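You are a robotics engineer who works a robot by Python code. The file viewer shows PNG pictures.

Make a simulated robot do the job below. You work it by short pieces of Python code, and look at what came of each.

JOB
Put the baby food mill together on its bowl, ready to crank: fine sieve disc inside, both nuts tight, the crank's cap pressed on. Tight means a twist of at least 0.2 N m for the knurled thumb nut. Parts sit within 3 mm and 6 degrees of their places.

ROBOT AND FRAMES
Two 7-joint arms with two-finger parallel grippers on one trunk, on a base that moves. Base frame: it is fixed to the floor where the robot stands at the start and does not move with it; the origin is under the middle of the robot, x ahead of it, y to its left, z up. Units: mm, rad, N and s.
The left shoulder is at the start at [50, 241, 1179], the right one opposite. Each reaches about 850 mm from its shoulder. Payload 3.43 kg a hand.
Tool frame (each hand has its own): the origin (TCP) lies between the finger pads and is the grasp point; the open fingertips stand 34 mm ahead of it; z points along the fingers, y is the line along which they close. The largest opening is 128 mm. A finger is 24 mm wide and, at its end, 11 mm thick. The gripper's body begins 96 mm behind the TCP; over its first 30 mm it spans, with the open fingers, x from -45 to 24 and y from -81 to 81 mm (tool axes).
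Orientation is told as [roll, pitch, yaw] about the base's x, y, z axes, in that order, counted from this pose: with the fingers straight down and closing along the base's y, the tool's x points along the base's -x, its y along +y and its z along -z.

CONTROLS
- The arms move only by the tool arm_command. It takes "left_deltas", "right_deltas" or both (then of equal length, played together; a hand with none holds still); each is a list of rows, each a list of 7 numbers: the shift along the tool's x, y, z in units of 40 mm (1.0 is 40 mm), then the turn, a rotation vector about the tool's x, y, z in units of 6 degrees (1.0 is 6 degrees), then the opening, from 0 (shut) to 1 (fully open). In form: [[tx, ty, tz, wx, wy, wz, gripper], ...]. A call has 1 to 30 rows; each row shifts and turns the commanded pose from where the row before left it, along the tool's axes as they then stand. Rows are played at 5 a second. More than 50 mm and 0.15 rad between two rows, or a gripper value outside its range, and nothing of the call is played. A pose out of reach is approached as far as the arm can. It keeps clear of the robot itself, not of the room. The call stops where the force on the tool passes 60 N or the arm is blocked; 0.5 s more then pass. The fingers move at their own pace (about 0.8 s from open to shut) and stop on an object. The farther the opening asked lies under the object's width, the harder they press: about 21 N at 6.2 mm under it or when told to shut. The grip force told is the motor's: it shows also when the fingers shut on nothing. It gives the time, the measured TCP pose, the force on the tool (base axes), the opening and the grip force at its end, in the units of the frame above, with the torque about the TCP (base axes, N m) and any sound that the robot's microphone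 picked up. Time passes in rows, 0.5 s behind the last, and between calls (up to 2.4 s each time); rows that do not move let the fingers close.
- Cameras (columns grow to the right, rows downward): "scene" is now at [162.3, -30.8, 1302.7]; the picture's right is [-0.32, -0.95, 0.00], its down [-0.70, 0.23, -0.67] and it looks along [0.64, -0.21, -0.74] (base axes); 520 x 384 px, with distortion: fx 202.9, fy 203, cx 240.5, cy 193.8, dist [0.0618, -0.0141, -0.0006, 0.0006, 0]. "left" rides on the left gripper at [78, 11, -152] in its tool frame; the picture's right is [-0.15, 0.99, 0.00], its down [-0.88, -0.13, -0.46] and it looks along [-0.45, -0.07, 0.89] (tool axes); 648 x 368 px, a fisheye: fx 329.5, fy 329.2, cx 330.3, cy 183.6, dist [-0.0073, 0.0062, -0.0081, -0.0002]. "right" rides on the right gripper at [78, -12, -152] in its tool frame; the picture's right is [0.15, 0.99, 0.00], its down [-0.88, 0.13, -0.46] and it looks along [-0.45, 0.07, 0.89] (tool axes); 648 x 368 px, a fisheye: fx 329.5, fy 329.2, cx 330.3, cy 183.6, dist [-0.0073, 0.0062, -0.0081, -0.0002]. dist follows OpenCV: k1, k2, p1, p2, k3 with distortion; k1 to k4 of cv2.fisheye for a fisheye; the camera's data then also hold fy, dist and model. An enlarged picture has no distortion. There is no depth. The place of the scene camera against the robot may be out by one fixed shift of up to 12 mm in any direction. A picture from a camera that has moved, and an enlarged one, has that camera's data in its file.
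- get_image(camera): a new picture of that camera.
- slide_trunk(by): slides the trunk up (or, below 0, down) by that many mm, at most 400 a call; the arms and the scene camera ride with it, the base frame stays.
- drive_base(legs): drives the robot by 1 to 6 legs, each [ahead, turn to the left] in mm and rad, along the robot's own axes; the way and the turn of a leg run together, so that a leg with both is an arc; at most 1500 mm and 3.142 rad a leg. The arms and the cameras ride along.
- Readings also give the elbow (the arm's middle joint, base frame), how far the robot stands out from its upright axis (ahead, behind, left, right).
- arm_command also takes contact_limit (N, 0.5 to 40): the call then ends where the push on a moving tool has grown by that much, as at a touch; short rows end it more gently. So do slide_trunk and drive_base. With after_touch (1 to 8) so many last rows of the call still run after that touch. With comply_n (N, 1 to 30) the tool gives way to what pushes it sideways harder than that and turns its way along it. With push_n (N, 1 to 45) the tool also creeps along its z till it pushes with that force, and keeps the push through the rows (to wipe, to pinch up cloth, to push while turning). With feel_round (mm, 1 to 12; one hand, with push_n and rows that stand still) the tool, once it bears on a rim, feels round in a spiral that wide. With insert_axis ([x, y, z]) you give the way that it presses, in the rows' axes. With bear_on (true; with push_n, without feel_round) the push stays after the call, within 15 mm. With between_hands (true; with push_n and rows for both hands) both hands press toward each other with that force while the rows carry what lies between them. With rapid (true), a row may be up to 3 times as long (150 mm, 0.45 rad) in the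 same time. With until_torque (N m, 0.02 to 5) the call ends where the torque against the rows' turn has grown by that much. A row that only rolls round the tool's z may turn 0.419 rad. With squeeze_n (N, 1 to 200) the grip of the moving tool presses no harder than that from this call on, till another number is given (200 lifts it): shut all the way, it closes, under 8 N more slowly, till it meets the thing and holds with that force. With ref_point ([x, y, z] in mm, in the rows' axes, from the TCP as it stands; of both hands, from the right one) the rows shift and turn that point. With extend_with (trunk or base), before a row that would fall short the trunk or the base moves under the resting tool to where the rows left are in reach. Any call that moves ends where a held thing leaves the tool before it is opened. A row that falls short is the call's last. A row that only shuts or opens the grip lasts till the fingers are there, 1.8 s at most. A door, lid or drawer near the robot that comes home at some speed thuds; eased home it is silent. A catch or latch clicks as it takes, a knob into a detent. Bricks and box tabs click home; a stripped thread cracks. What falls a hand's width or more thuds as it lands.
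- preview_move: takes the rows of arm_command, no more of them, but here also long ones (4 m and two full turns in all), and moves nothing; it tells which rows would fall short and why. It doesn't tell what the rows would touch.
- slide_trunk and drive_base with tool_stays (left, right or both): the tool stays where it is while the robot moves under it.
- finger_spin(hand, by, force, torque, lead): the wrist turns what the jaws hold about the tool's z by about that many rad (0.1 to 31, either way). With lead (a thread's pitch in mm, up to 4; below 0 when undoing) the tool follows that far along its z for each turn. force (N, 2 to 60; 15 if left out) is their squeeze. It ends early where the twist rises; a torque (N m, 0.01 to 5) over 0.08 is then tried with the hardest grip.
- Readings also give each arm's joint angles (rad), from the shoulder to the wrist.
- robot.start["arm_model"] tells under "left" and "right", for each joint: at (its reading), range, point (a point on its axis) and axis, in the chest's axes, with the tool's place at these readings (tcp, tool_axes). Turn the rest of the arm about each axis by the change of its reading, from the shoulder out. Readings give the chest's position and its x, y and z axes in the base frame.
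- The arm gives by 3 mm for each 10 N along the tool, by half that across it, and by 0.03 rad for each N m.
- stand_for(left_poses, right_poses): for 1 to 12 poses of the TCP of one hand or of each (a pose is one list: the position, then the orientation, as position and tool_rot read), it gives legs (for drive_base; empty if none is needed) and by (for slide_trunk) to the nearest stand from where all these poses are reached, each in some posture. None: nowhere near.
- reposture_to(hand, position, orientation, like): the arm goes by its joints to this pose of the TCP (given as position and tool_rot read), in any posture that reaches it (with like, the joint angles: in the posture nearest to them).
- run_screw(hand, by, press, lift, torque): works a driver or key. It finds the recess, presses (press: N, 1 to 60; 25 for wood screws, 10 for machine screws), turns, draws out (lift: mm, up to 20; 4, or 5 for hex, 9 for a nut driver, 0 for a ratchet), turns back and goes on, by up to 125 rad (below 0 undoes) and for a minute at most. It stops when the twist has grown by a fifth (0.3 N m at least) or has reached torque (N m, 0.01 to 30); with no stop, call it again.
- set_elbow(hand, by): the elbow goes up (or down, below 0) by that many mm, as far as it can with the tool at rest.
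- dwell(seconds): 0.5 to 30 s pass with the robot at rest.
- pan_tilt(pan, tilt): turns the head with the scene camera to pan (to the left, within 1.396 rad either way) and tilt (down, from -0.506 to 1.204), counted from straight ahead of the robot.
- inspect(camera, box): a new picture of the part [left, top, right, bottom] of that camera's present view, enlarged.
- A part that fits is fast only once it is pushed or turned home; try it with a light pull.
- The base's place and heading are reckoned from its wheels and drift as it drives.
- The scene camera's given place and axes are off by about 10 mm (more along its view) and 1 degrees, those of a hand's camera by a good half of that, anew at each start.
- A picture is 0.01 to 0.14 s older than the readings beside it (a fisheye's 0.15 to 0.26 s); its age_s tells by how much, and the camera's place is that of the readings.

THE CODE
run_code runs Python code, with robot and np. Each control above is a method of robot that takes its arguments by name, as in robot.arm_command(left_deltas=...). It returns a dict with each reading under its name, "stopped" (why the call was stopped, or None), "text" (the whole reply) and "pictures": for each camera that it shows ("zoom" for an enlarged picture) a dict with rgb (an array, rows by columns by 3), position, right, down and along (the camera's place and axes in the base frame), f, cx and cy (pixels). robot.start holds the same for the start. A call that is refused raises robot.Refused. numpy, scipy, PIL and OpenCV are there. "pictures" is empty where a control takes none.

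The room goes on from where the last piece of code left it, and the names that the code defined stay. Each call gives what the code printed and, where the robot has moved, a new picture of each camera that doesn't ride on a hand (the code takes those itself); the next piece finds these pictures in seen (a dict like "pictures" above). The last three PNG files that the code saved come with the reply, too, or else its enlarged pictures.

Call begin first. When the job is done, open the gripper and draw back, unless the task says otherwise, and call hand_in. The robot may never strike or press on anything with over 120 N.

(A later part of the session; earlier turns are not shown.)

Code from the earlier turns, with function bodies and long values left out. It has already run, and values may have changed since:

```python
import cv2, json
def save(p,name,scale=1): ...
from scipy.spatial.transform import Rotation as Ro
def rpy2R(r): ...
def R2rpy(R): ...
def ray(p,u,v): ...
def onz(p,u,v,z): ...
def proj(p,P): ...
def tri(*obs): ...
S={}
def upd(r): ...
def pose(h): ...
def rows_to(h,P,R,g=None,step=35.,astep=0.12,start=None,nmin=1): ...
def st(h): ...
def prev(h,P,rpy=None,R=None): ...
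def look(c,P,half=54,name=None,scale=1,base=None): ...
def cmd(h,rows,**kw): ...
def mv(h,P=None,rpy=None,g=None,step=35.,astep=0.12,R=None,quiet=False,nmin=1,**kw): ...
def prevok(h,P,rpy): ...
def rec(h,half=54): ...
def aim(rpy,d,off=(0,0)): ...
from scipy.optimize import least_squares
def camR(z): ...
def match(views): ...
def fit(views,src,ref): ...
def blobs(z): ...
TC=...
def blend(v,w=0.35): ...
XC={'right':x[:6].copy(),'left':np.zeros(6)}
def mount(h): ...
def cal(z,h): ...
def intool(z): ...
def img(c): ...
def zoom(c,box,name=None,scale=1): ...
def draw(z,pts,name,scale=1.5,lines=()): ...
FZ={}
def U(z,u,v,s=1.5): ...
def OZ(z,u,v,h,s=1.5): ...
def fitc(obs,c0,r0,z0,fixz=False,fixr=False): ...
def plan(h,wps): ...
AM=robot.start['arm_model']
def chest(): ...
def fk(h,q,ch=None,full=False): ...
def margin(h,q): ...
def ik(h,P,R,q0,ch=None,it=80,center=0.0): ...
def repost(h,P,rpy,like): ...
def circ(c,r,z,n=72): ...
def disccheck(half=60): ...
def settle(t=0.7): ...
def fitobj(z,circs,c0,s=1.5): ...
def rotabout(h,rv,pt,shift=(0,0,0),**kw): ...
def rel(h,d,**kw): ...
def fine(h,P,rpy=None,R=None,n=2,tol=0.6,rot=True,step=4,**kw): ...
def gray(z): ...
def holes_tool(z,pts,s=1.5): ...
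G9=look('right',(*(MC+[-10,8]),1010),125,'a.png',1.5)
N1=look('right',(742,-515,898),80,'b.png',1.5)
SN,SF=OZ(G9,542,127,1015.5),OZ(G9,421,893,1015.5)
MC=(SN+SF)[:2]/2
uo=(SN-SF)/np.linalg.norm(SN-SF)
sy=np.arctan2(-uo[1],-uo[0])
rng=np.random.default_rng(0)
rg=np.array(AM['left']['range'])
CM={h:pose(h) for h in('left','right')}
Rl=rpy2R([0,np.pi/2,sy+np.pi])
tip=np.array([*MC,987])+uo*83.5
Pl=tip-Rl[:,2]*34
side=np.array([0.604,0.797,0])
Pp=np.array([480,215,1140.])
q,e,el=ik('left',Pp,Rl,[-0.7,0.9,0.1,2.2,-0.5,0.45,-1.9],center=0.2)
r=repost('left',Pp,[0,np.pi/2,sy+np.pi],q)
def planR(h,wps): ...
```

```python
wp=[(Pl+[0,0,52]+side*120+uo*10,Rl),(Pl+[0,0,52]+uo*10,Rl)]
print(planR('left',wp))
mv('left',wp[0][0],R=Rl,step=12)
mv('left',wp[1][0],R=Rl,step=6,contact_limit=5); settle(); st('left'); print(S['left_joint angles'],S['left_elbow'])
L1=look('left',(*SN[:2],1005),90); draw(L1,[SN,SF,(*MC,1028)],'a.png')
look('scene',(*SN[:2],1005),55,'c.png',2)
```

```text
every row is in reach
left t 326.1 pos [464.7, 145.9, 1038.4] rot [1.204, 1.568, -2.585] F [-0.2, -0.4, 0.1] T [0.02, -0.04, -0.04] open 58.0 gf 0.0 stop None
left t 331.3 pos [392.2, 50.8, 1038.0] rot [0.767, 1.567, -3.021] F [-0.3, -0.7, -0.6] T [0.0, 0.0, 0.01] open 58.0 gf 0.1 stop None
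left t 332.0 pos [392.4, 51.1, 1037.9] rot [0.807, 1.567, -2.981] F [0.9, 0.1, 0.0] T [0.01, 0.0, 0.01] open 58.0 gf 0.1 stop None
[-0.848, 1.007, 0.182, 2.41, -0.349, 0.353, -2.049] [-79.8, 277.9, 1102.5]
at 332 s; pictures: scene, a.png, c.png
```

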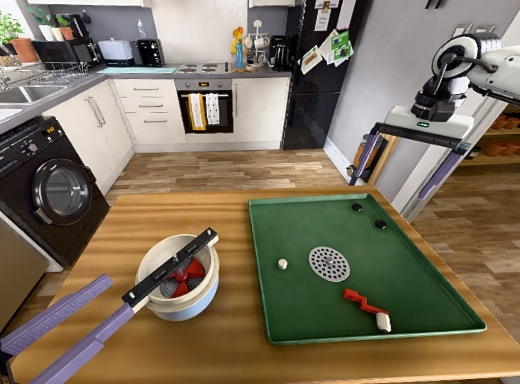

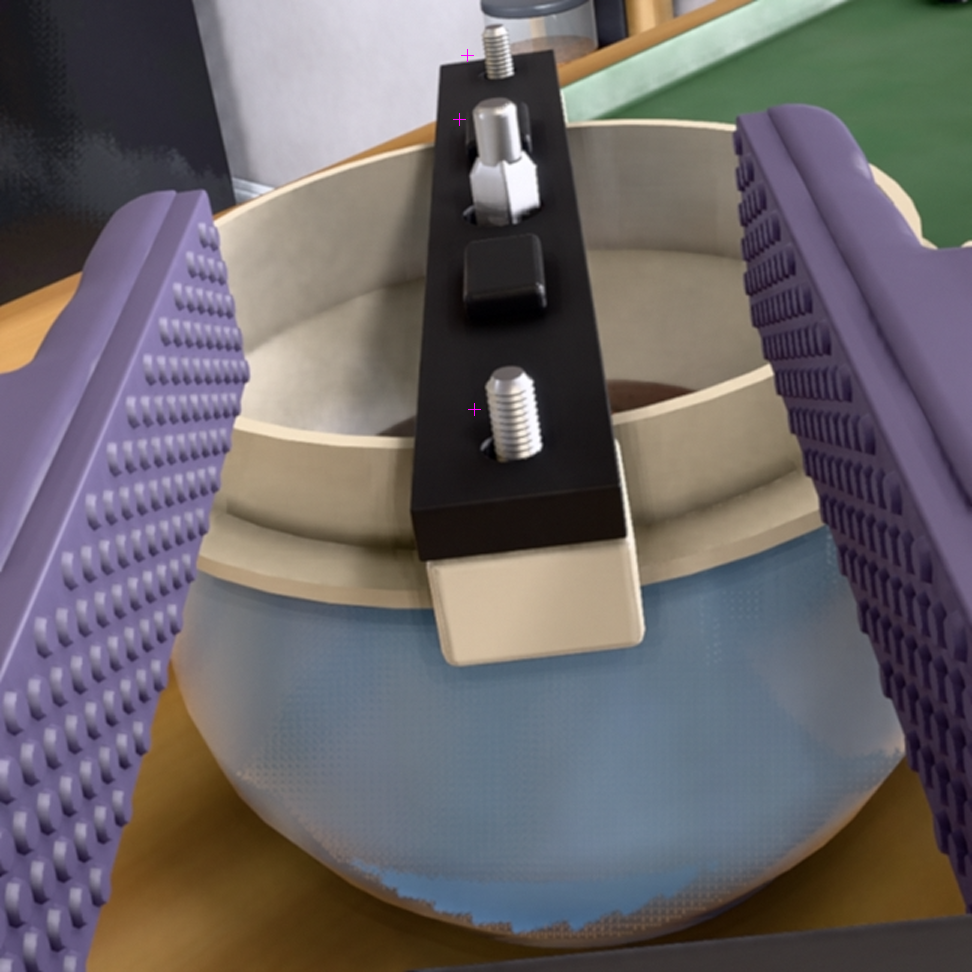

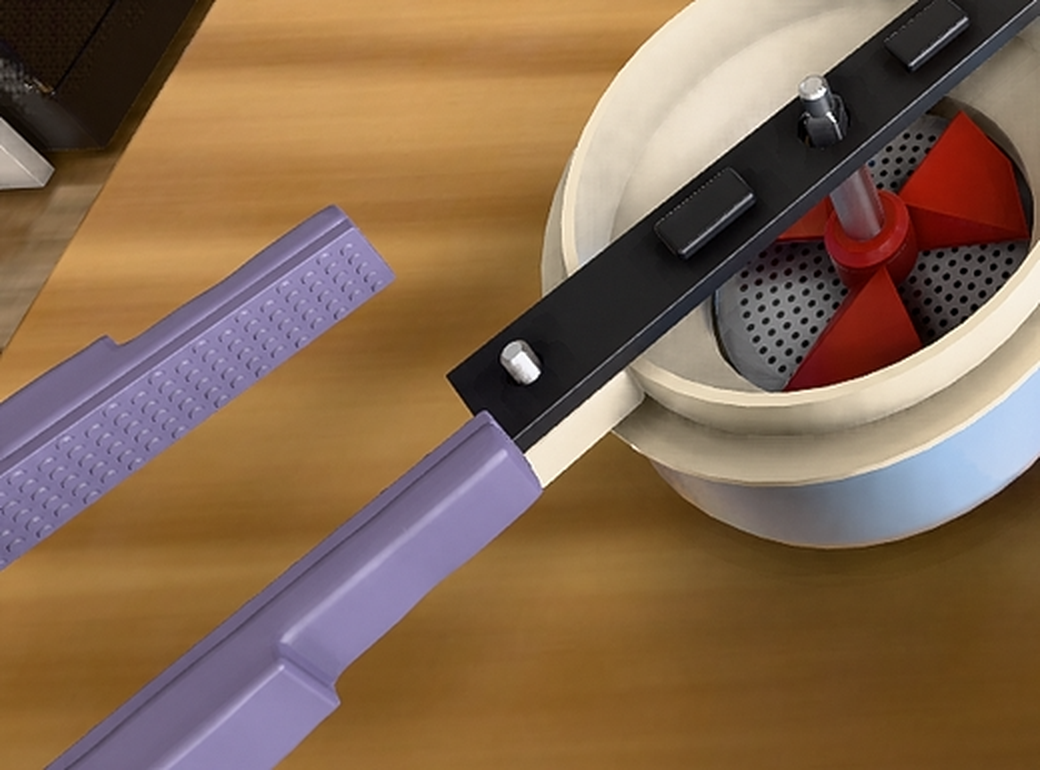

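```python
# fingertip corners as the calibrated right camera sees them
zt=intool(FZ[0.5][0]); print([OZ(zt,u,v,34) for u,v in [(161,284),(823,382),(150,497),(772,585)]],FZ[0.5][1])
Pt,Rt=L1['tool']; o=58/2+1.0
pts=np.array([[11.2,-o,34],[11.2,o,34]]+[list(Rt.T@(X-Pt)) for X in (SN,SF,np.array([493.33,-25,1028]))])
uv=[(205,190),(738,117),(510,372),(496,28),(495,103)]
def res(x):
    t,Rm=TC['left']; t=t+Rm@x[:3]; Rm=Rm@Ro.from_rotvec(x[3:]).as_matrix()
    c=(pts-t)@Rm; q=np.array([[((u+.5)/1.5-.5-L1['cx'])/L1['f'],((v+.5)/1.5-.5-L1['cy'])/L1['f']] for u,v in uv])
    e=(c[:,:2]/c[:,2:]-q)*c[:,2:]/np.array([[.3],[.3],[1],[1],[1]])
    return np.r_[e.ravel(),x[:3]/8,x[3:]/0.01]
s_=least_squares(res,np.zeros(6),x_scale=[1,1,1,.003,.003,.003]); print(s_.x,s_.fun.round(1)); XC['left']=s_.x
mv('left',Pl+uo*10,R=Rl,step=4,contact_limit=4); settle(); st('left')
L2=look('left',(*SN[:2],1000),90); draw(L2,[SN,SF,(493.33,-25,1028)],'a.png')
print(L2['tool'][1].T@(SN-L2['tool'][0]))
```

```text
[array([ 11.276, -33.055,  34.   ]), array([11.069, 32.623, 34.   ]), array([-11.585, -32.465,  34.   ]), array([-11.885,  32.558,  34.   ])] 63.7
[ 0.407  2.584  9.755 -0.001 -0.016 -0.005] [ 0.8  0.1  0.1 -0.3 -1.3  1.8 -0.4  0.6 -1.  -1.7  0.1  0.3  1.2 -0.1 -1.6 -0.5]
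left t 335.1 pos [393.2, 52.0, 987.1] rot [0.855, 1.566, -2.932] F [-0.2, -0.4, -0.1] T [-0.02, 0.01, 0.0] open 58.0 gf 0.0 stop None
left t 335.8 pos [393.2, 52.0, 987.3] rot [0.828, 1.568, -2.96] F [-0.8, 0.3, 0.3] T [0.01, 0.01, 0.0] open 58.0 gf 0.1 stop None
[28.234  0.306 42.831]
at 336 s; pictures: scene, a.png
```

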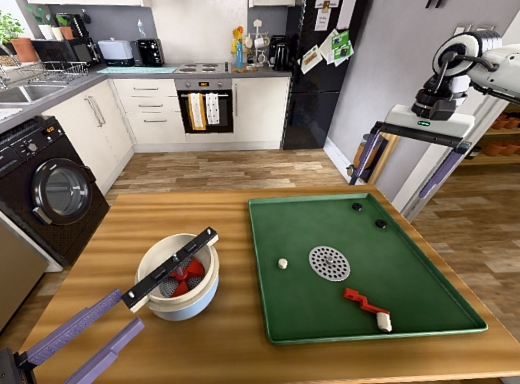

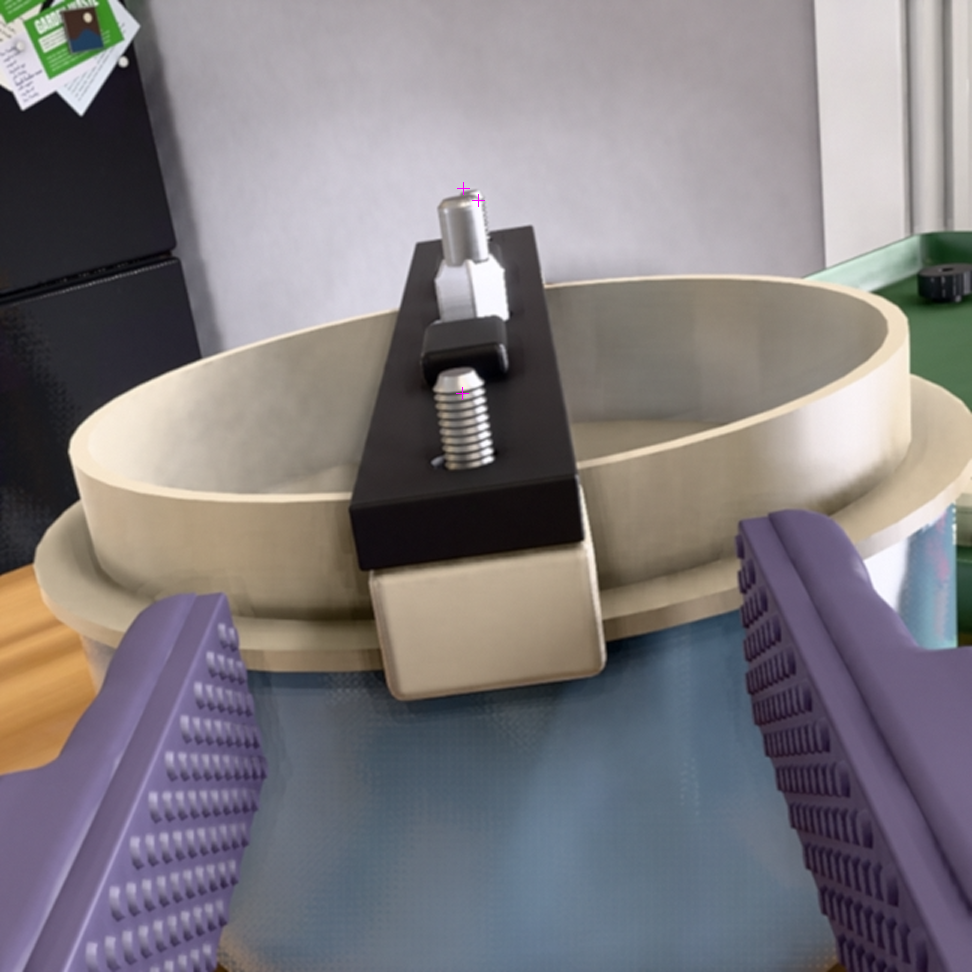

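```python
rel('left',-uo*11,step=2,contact_limit=3)
mv('left',g=0.26,nmin=4,quiet=True)
mv('left',g=0,nmin=6); settle(); st('left')
L3=look('left',(*SN[:2],1000),90,'a.png',1.5)
NA=np.array([781.4,-497.5]); NB=np.array([712.8,-537.8])
mv('right',(*NA,1000),[0,0,-0.65],g=0.33,step=15)
mv('right',(*NA,952),[0,0,-0.65],step=5); settle(); st('right')
N2=look('right',(*NA,898),54); draw(N2,[(*NA,900),(*N2['tool'][0][:2],900)],'b.png')
```

```text
left t 337.3 pos [402.1, 44.2, 987.0] rot [0.89, 1.568, -2.899] F [-0.5, -0.2, -1.1] T [0.01, 0.01, -0.02] open 58.0 gf 0.0 stop None
left t 340.4 pos [402.8, 45.0, 987.5] rot [0.76, 1.567, -3.029] F [0.1, 1.2, 0.8] T [0.07, 0.14, -0.02] open 25.5 gf 21.1 stop None
left t 341.1 pos [402.8, 45.0, 987.5] rot [0.694, 1.566, -3.092] F [-0.5, 1.2, 0.2] T [0.09, 0.17, -0.02] open 25.5 gf 21.4 stop None
right t 342.7 pos [781.4, -497.3, 1001.9] rot [-0.001, 0.0, -0.651] F [0.6, -0.5, 0.5] T [-0.01, -0.02, -0.02] open 42.0 gf 0.1 stop None
right t 345.0 pos [780.9, -497.9, 953.8] rot [-0.001, -0.002, -0.652] F [-0.3, -0.2, 0.4] T [0.04, 0.04, 0.0] open 42.0 gf 0.0 stop None
right t 345.7 pos [780.8, -497.9, 953.7] rot [-0.001, -0.002, -0.652] F [0.6, 0.3, -0.3] T [-0.02, 0.0, -0.02] open 42.0 gf 0.0 stop None
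at 346 s; pictures: scene, a.png, b.png
```

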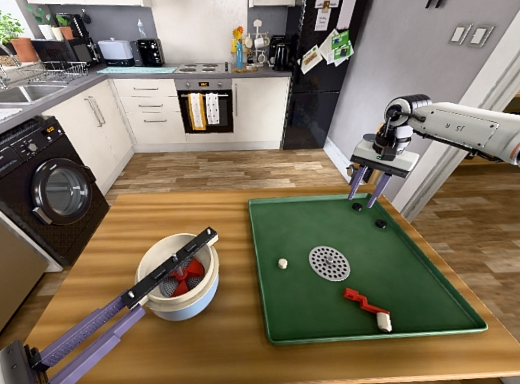

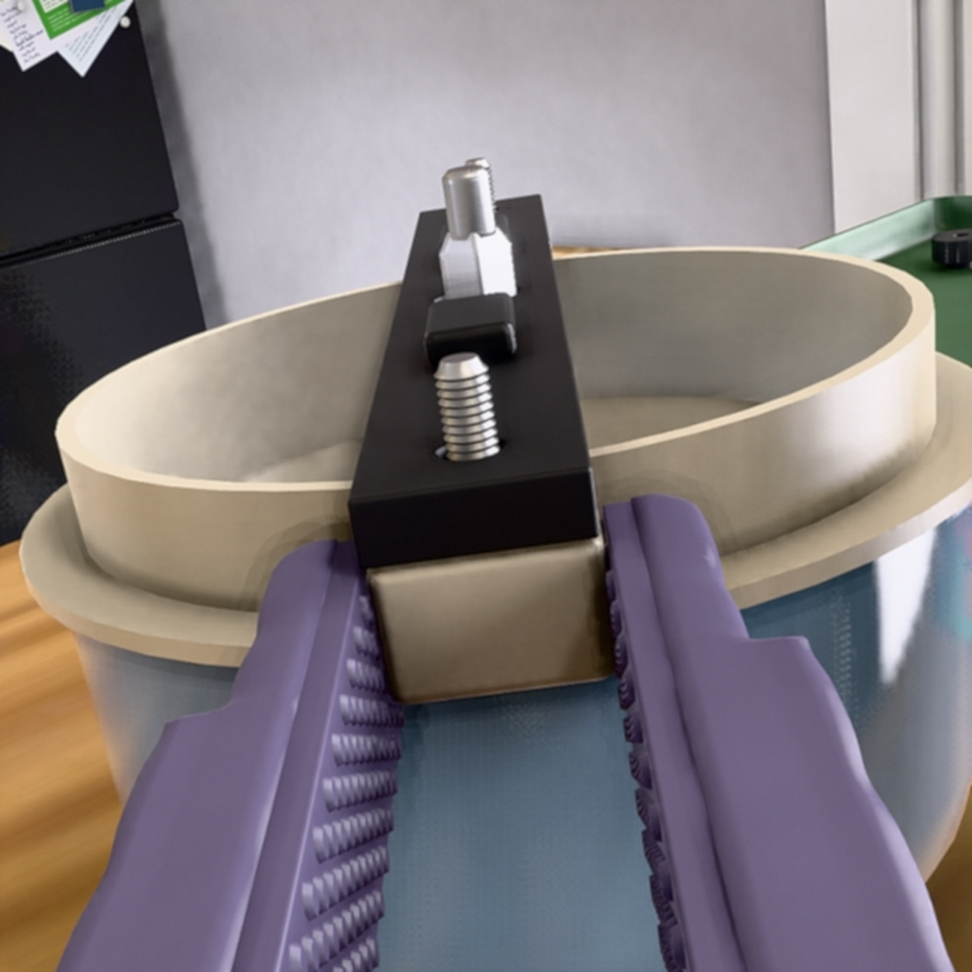

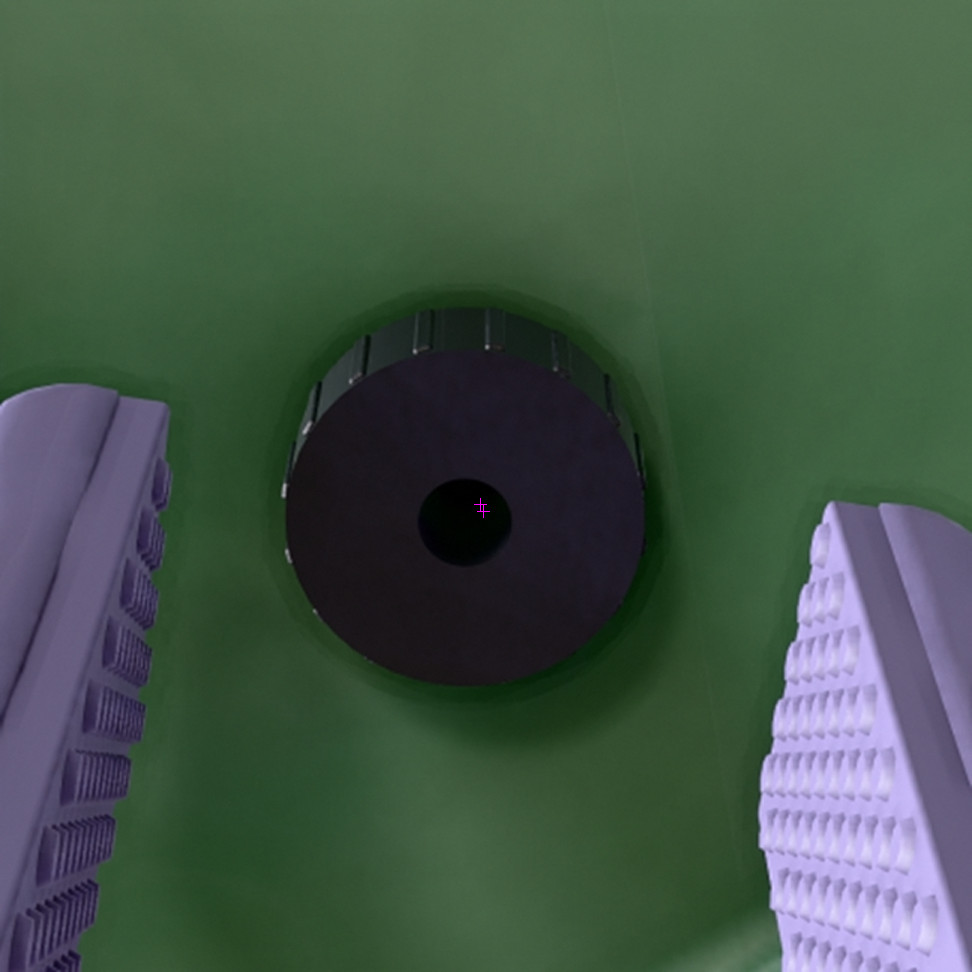

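```python
d=OZ(N2,465,522,900)-N2['tool'][0]; print(d)
rel('right',(d[0],d[1],-18),step=3,quiet=True)
r=rel('right',(0,0,-18),step=1.5,contact_limit=3); settle(0.5); st('right')
P,R=pose('right'); N3=look('right',P+R@[0,0,28],54)
draw(intool(N3),[(0,0,23)],'a.png',lines=[circ((0,0),13,23),circ((0,0),13,34)])
```

```text
[  0.743  -1.623 -53.368]
(resync)
right t 350.0 pos [782.0, -499.8, 923.0] rot [-0.001, -0.002, -0.652] F [0.2, -0.3, -0.3] T [0.06, -0.01, -0.01] open 42.0 gf 0.1 stop stopped in row 10 (right hand): the force on the tool changed by as much as was asked; the commanded pose now lies on the row's line, as far along as the tool got
ERR 7.0 t: 350.0
 ... head pan, tilt: [-0.201, 0.702]
stopped in row 10 (right hand): the force on the tool changed by as much as was asked; the commanded pose now lies on the row's line, as far along as the tool got
right t 350.5 pos [782.0, -499.8, 923.1] rot [-0.001, -0.002, -0.652] F [0.2, -0.9, 0.0] T [-0.01, -0.03, -0.02] open 42.0 gf 0.0 stop None
at 351 s; pictures: scene, a.png
```

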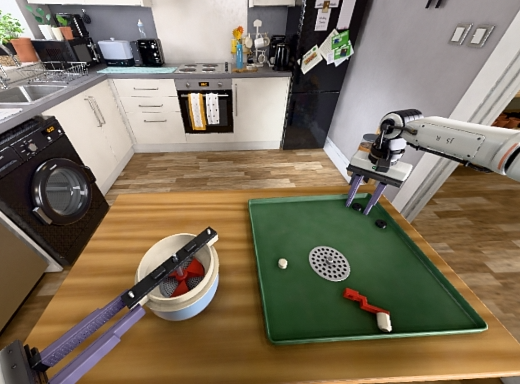

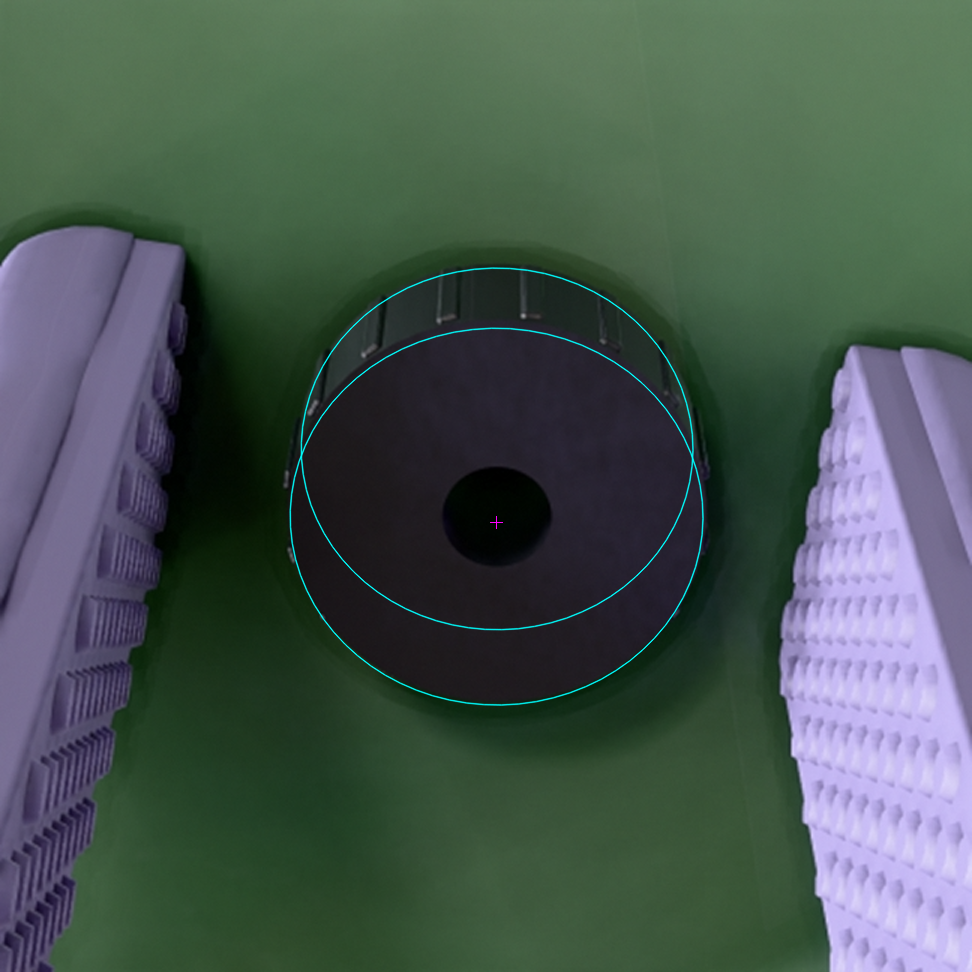

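```python
def nutcen(z,zt=25):
    # centre of the dark bore, in the tool frame
    g=z['rgb'].astype(float).sum(2); g=cv2.GaussianBlur(g,(0,0),1.5)
    zt_=intool(z); u,v=proj(zt_,(0,0,zt))[0]; u,v=int(u),int(v)
    return None
rel('right',(0,0,2),nmin=2); settle(0.5)
mv('right',g=0.23,nmin=3,quiet=True)
mv('right',g=0,nmin=6); settle(0.5); st('right')
rel('right',(0,0,25),step=4); settle(); st('right')
P,R=pose('right'); N4=look('right',P+R@[0,0,28],54)
draw(intool(N4),[(0,0,26)],'a.png',lines=[circ((0,0),13,26),circ((0,0),13,36)])
```

```text
right t 351.2 pos [782.0, -497.9, 924.8] rot [-0.001, -0.002, -0.651] F [-0.2, 1.2, -0.7] T [0.0, 0.01, 0.01] open 42.0 gf 0.2 stop None
right t 354.5 pos [782.0, -498.2, 924.9] rot [-0.001, -0.002, -0.652] F [-0.4, 0.1, -0.1] T [0.02, 0.0, 0.01] open 25.0 gf 20.7 stop None
right t 355.0 pos [782.0, -498.2, 924.9] rot [-0.001, -0.002, -0.652] F [0.3, 0.6, -0.3] T [0.01, -0.03, 0.01] open 25.0 gf 20.8 stop None
right t 356.9 pos [782.4, -499.7, 952.0] rot [-0.001, -0.002, -0.652] F [0.4, -0.6, 0.4] T [-0.02, -0.02, -0.02] open 25.0 gf 20.8 stop None
right t 357.6 pos [782.5, -499.7, 952.0] rot [-0.001, -0.002, -0.652] F [-1.8, -0.2, 0.1] T [0.01, -0.01, 0.03] open 25.0 gf 21.2 stop None
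at 358 s; pictures: scene, a.png
```

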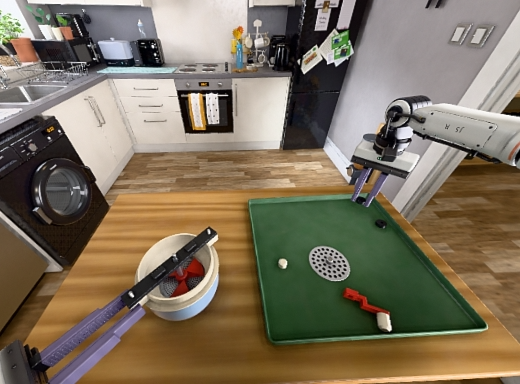

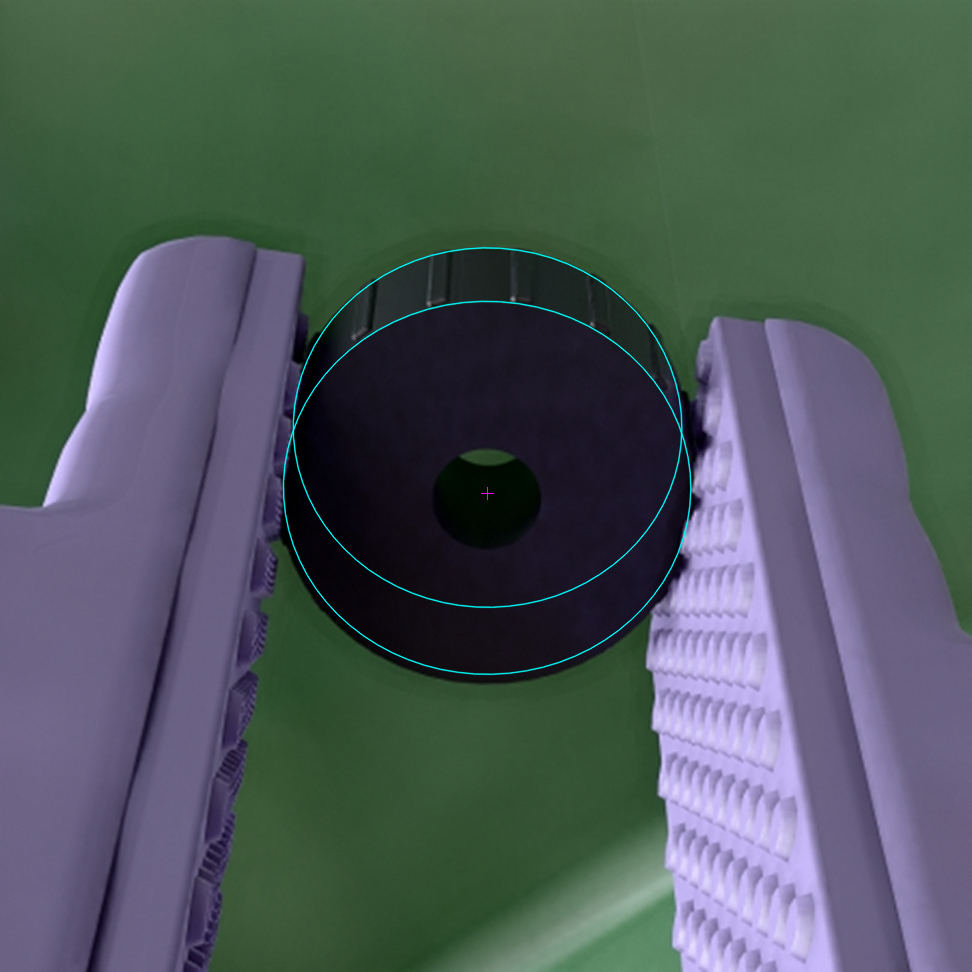

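```python
mv('right',(770,-490,1100),step=20,quiet=True)
Pw=np.array([*SF[:2],0])-uo*16
mv('right',(*Pw[:2],1100),[0,0,sy],step=25)
mv('right',(*Pw[:2],1062),[0,0,sy],step=5); settle(); st('right'); st('left')
P,R=pose('right'); N5=look('right',P+R@[10,0,35],54); draw(N5,[SF],'a.png')
L4=look('left',(*SF[:2],1020),54,'b.png',1.5)
look('scene',(*SF[:2],1020),25,'c.png',2)
```

```text
right t 363.7 pos [575.9, -84.1, 1101.6] rot [0.007, 0.004, -0.652] F [0.1, -0.2, 0.5] T [-0.04, 0.0, 0.01] open 25.0 gf 21.7 stop None
right t 365.5 pos [576.1, -86.0, 1064.4] rot [0.007, 0.006, -0.652] F [0.2, 0.7, -0.1] T [0.0, 0.0, -0.01] open 25.0 gf 21.1 stop None
right t 366.2 pos [576.0, -86.1, 1064.5] rot [0.007, 0.006, -0.652] F [0.2, 0.3, -0.1] T [0.01, 0.03, -0.02] open 25.0 gf 21.2 stop None
left t 366.2 pos [402.8, 44.9, 987.6] rot [0.459, 1.567, 2.953] F [0.5, 0.7, 1.1] T [0.1, 0.09, -0.02] open 25.5 gf 21.7 stop None
at 366 s; pictures: scene, a.png, b.png, c.png
```

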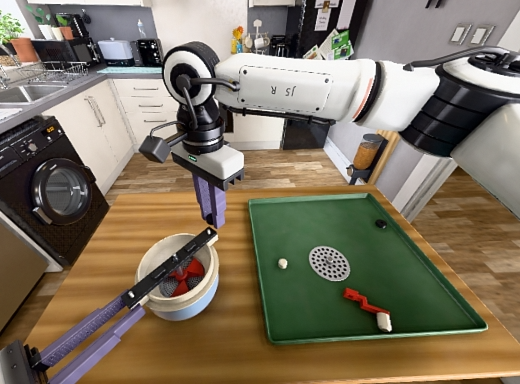

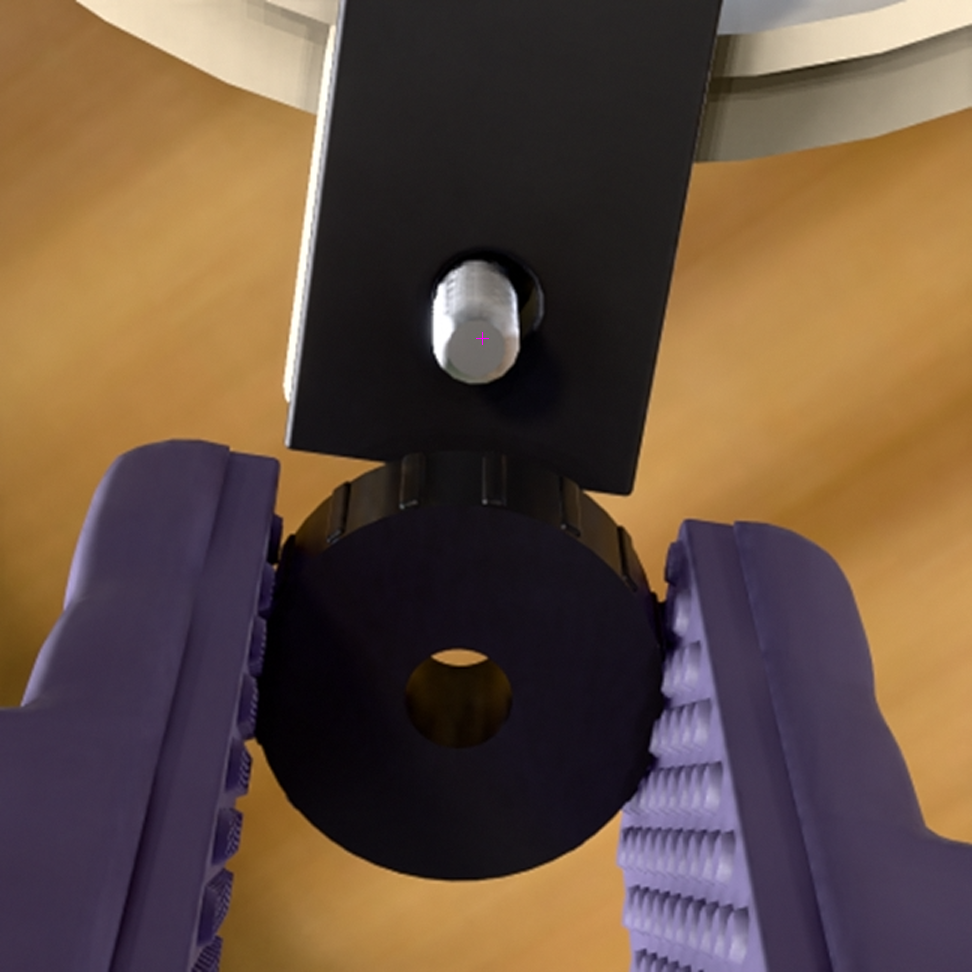

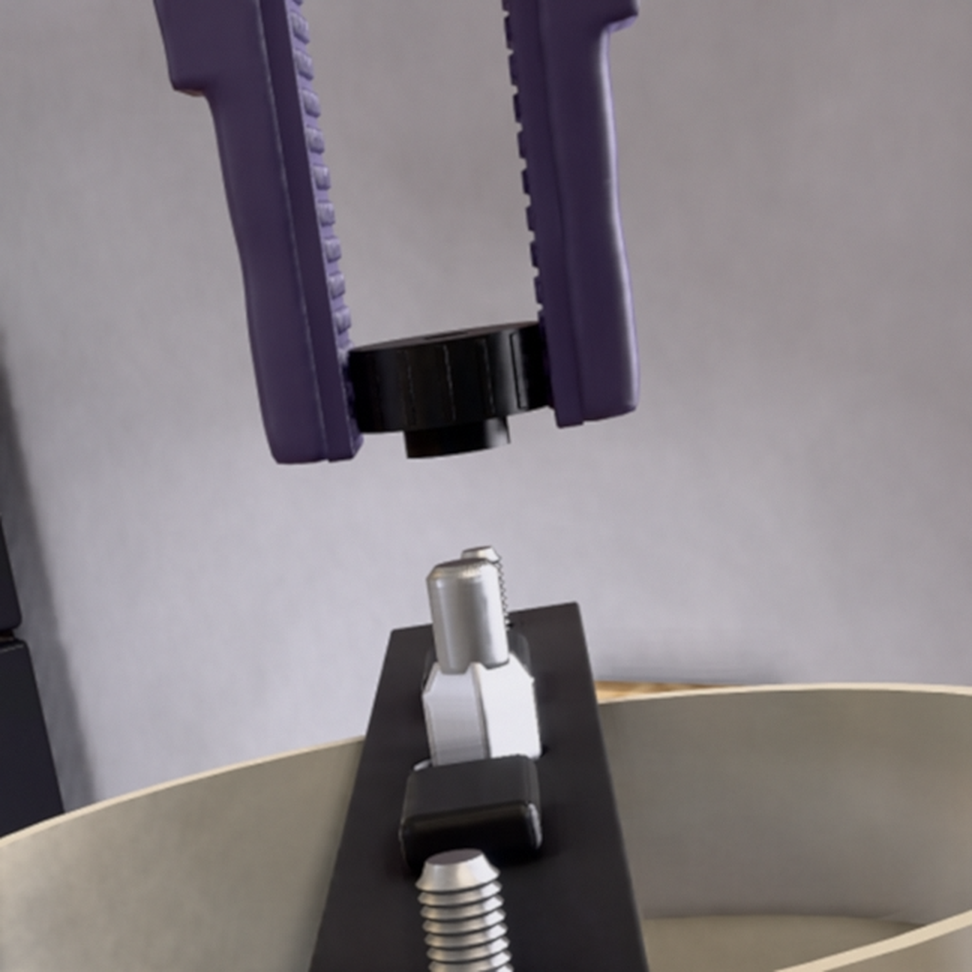

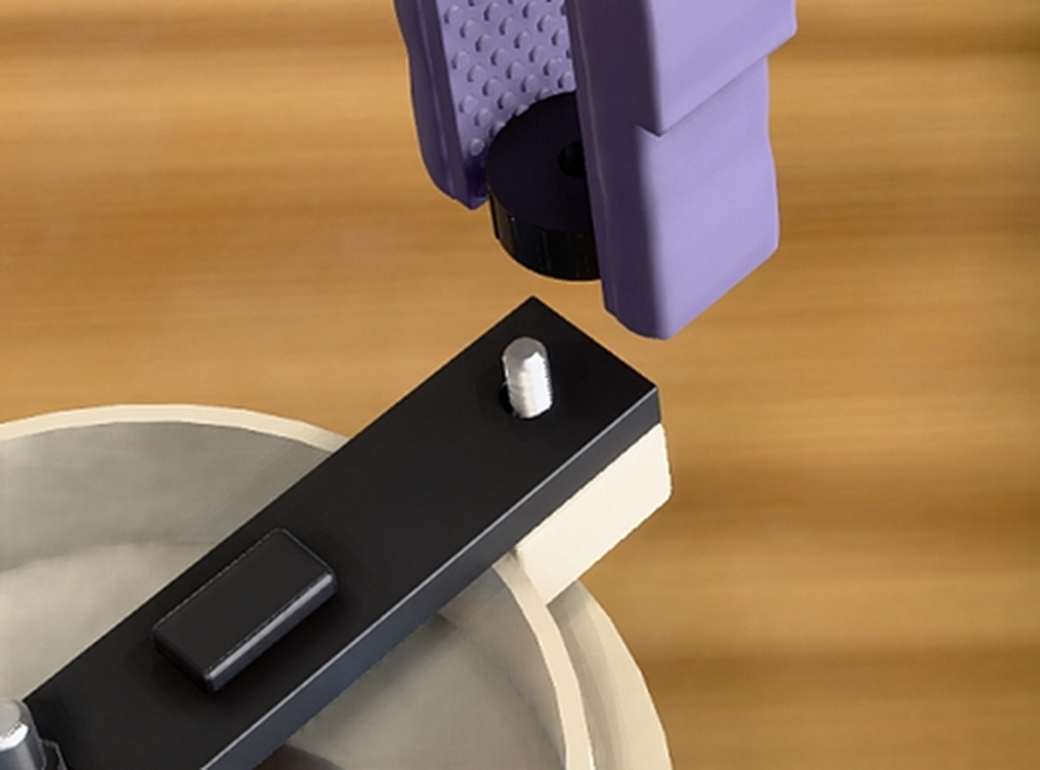

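```python
zt=intool(N5); nc=OZ(zt,458,699,21.7); print('nut',nc,'dia',np.linalg.norm(OZ(zt,256,700,21.7)-OZ(zt,663,700,21.7)))
print('tri stud',tri(U(N5,476,349),U(L4,480,550)),'tri nut',tri(U(N5,458,699),U(L4,447,337)),N5['tool'][0]+N5['tool'][1]@nc)
Pt,Rt=N5['tool']; sw=OZ(N5,476,349,1016.5); nb=Pt+Rt@np.array([nc[0],nc[1],36.3]); d=sw-nb; print(sw,nb,d)
rotabout('right',[-0.005,-0.004,0],nb,shift=(d[0],d[1],d[2]+4),step=2); settle(); st('right')
L4=look('left',(*SF[:2],1020),54,'b.png',1.5)
look('scene',(*SF[:2],1020),25,'c.png',2)
P,R=pose('right'); N6=look('right',P+R@[10,0,35],54); draw(N6,[sw],'a.png')
```

```text
nut [ 1.516 -0.293 21.7  ] dia 25.657563979440635
tri stud (array([ 562.37 ,  -76.543, 1017.351]), [0.5, 0.5]) tri nut (array([ 575.074,  -85.033, 1042.257]), [0.6, 0.6]) [ 574.602  -85.398 1042.622]
[ 562.28   -77.094 1016.5  ] [ 574.603  -85.272 1028.023] [-12.323   8.178 -11.523]
right t 368.3 pos [561.9, -78.1, 1054.6] rot [0.002, -0.001, -0.65] F [0.4, 0.2, -1.0] T [-0.04, 0.02, -0.01] open 25.0 gf 21.2 stop None
right t 369.0 pos [562.2, -78.2, 1054.6] rot [0.002, 0.001, -0.65] F [-0.1, -0.3, 0.2] T [0.0, 0.0, 0.0] open 25.0 gf 21.3 stop None
at 369 s; pictures: scene, b.png, c.png, a.png
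```

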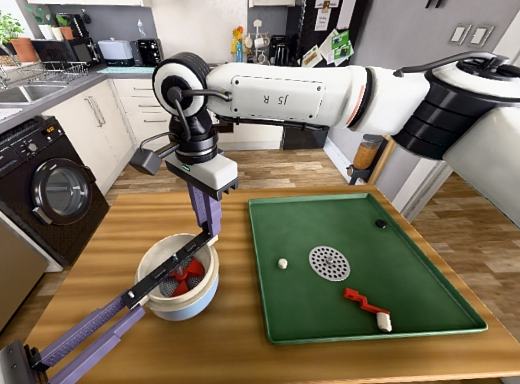

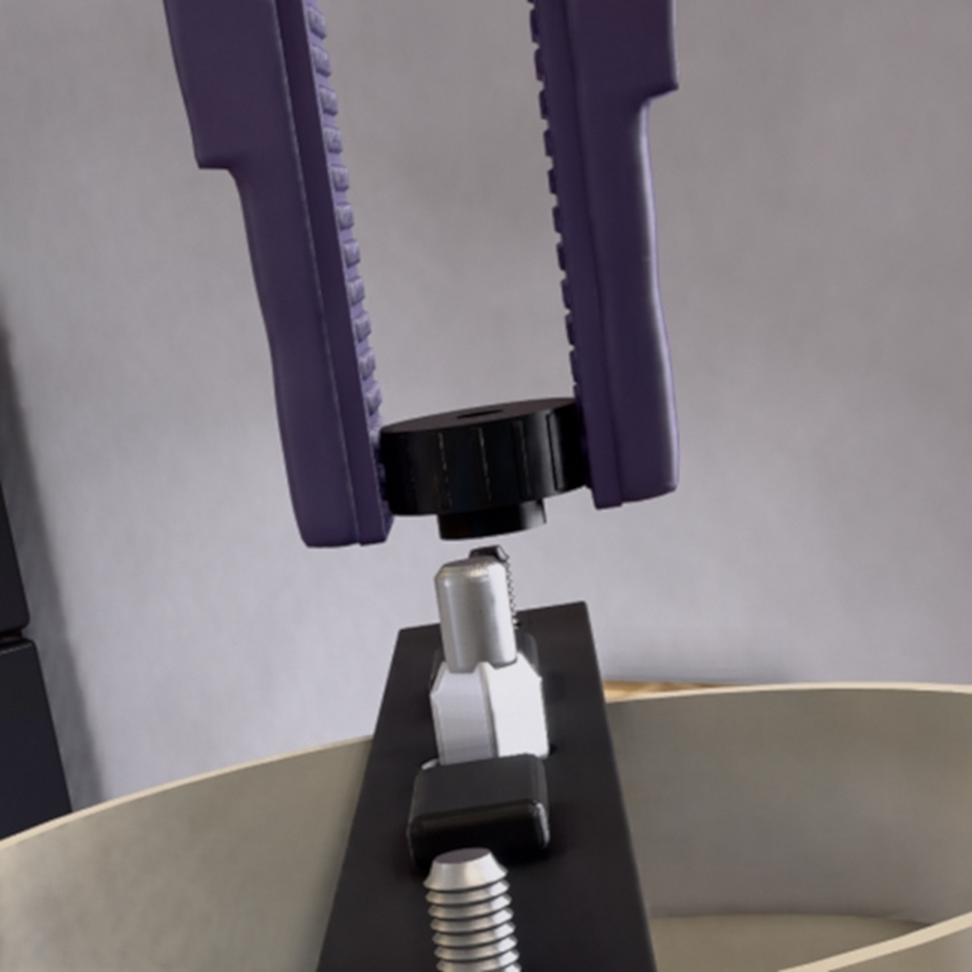

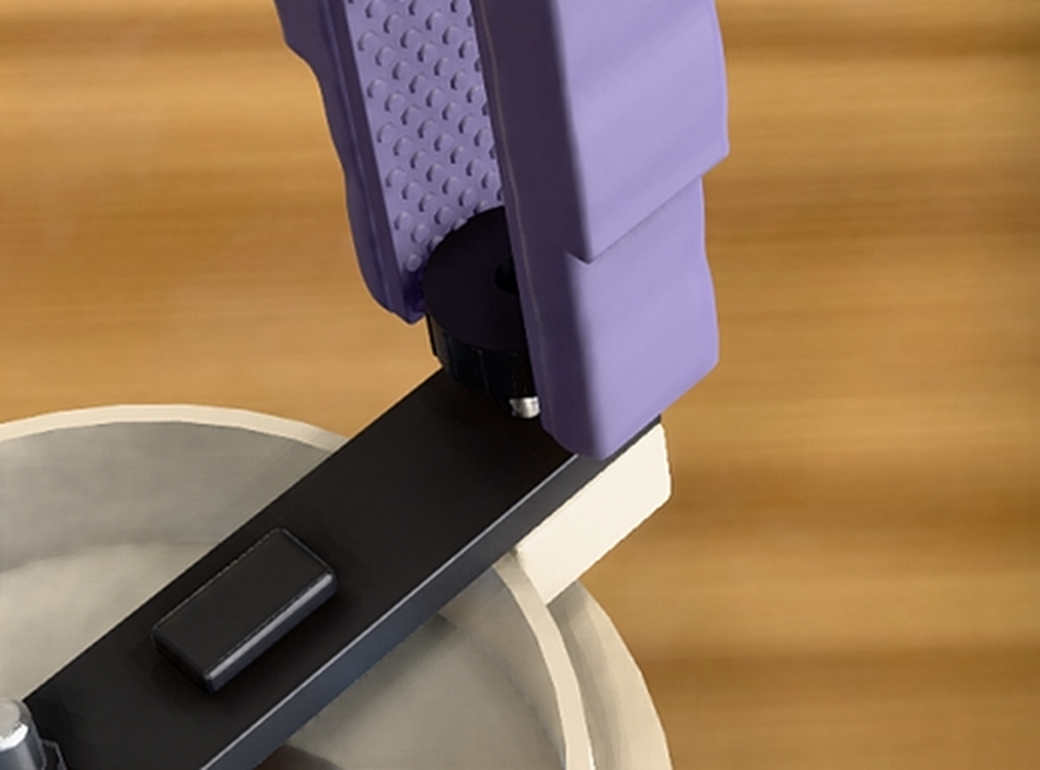

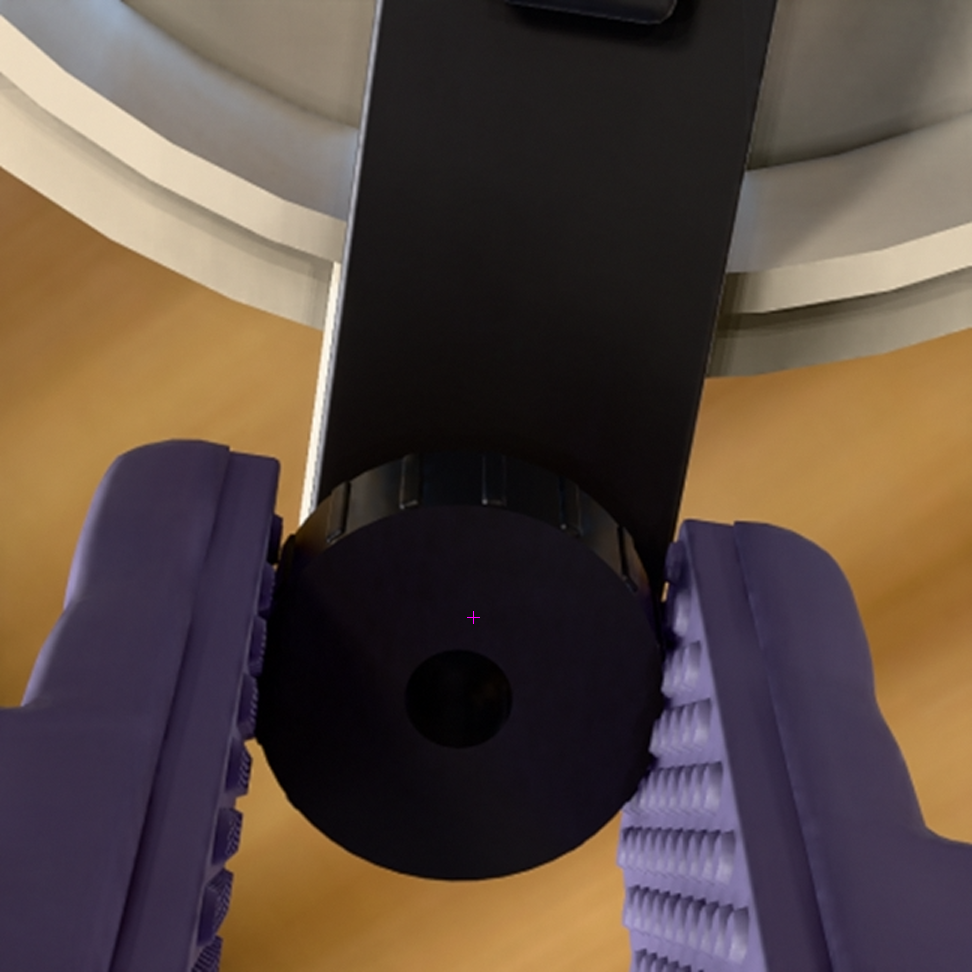

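```python
c5=fitc([(N5,[(80,0),(190,62),(310,112),(700,162),(840,143),(965,112)])],MC,80,979,fixz=True,fixr=True)
c6=fitc([(N6,[(2,166),(120,243),(322,330),(712,378),(840,363),(965,331)])],MC,80,979,fixz=True,fixr=True)
print(c5,c6)
sw6=sw+np.r_[c6[0][:2]-c5[0][:2],0]; Pt,Rt=N6['tool']; print('stud in tool',Rt.T@(sw6-Pt),'nut',nc)
```

```text
(array([495.122, -25.382,  80.   , 979.   ]), np.float64(0.15)) (array([494.323, -24.679,  80.   , 979.   ]), np.float64(0.08))
stud in tool [ 1.461  0.963 38.272] nut [ 1.516 -0.293 21.7  ]
at 369 s; pictures: none, as the robot has not moved
```

```python
d=Rt@np.array([0,1.0,0]); rel('right',(d[0],d[1],0),nmin=2,quiet=True); settle(0.5)
r=rel('right',(0,0,-9),step=0.6,contact_limit=3); settle(); st('right'); st('left')
print(S["right joints allow a turn about the tool's z of"])
L4=look('left',(*SF[:2],1020),54,'b.png',1.5)
P,R=pose('right'); N6=look('right',P+R@[10,0,35],54); draw(N6,[sw],'a.png')
```

```text
(resync)
right t 373.8 pos [563.9, -76.3, 1047.2] rot [-0.001, -0.001, -0.65] F [1.2, -0.1, 0.9] T [-0.08, 0.07, 0.02] open 25.0 gf 21.1 stop stopped in row 15 (right hand): the force on the tool changed by as much as was asked; the commanded pose now lies on the row's line, as far along as the tool got
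ERR 2.1 t: 373.8
 ... head pan, tilt: [-0.201, 0.702]
stopped in row 15 (right hand): the force on the tool changed by as much as was asked; the commanded pose now lies on the row's line, as far along as the tool got
right t 374.5 pos [563.9, -76.3, 1047.2] rot [-0.001, -0.001, -0.65] F [0.8, 0.5, 0.4] T [-0.04, 0.09, 0.01] open 25.0 gf 20.7 stop None
left t 374.5 pos [402.7, 44.7, 987.6] rot [0.409, 1.566, 2.908] F [-0.6, -1.4, 0.6] T [0.03, 0.0, 0.02] open 25.5 gf 21.4 stop None
[4.014, -1.92]
at 374 s; pictures: scene, b.png, a.png
```

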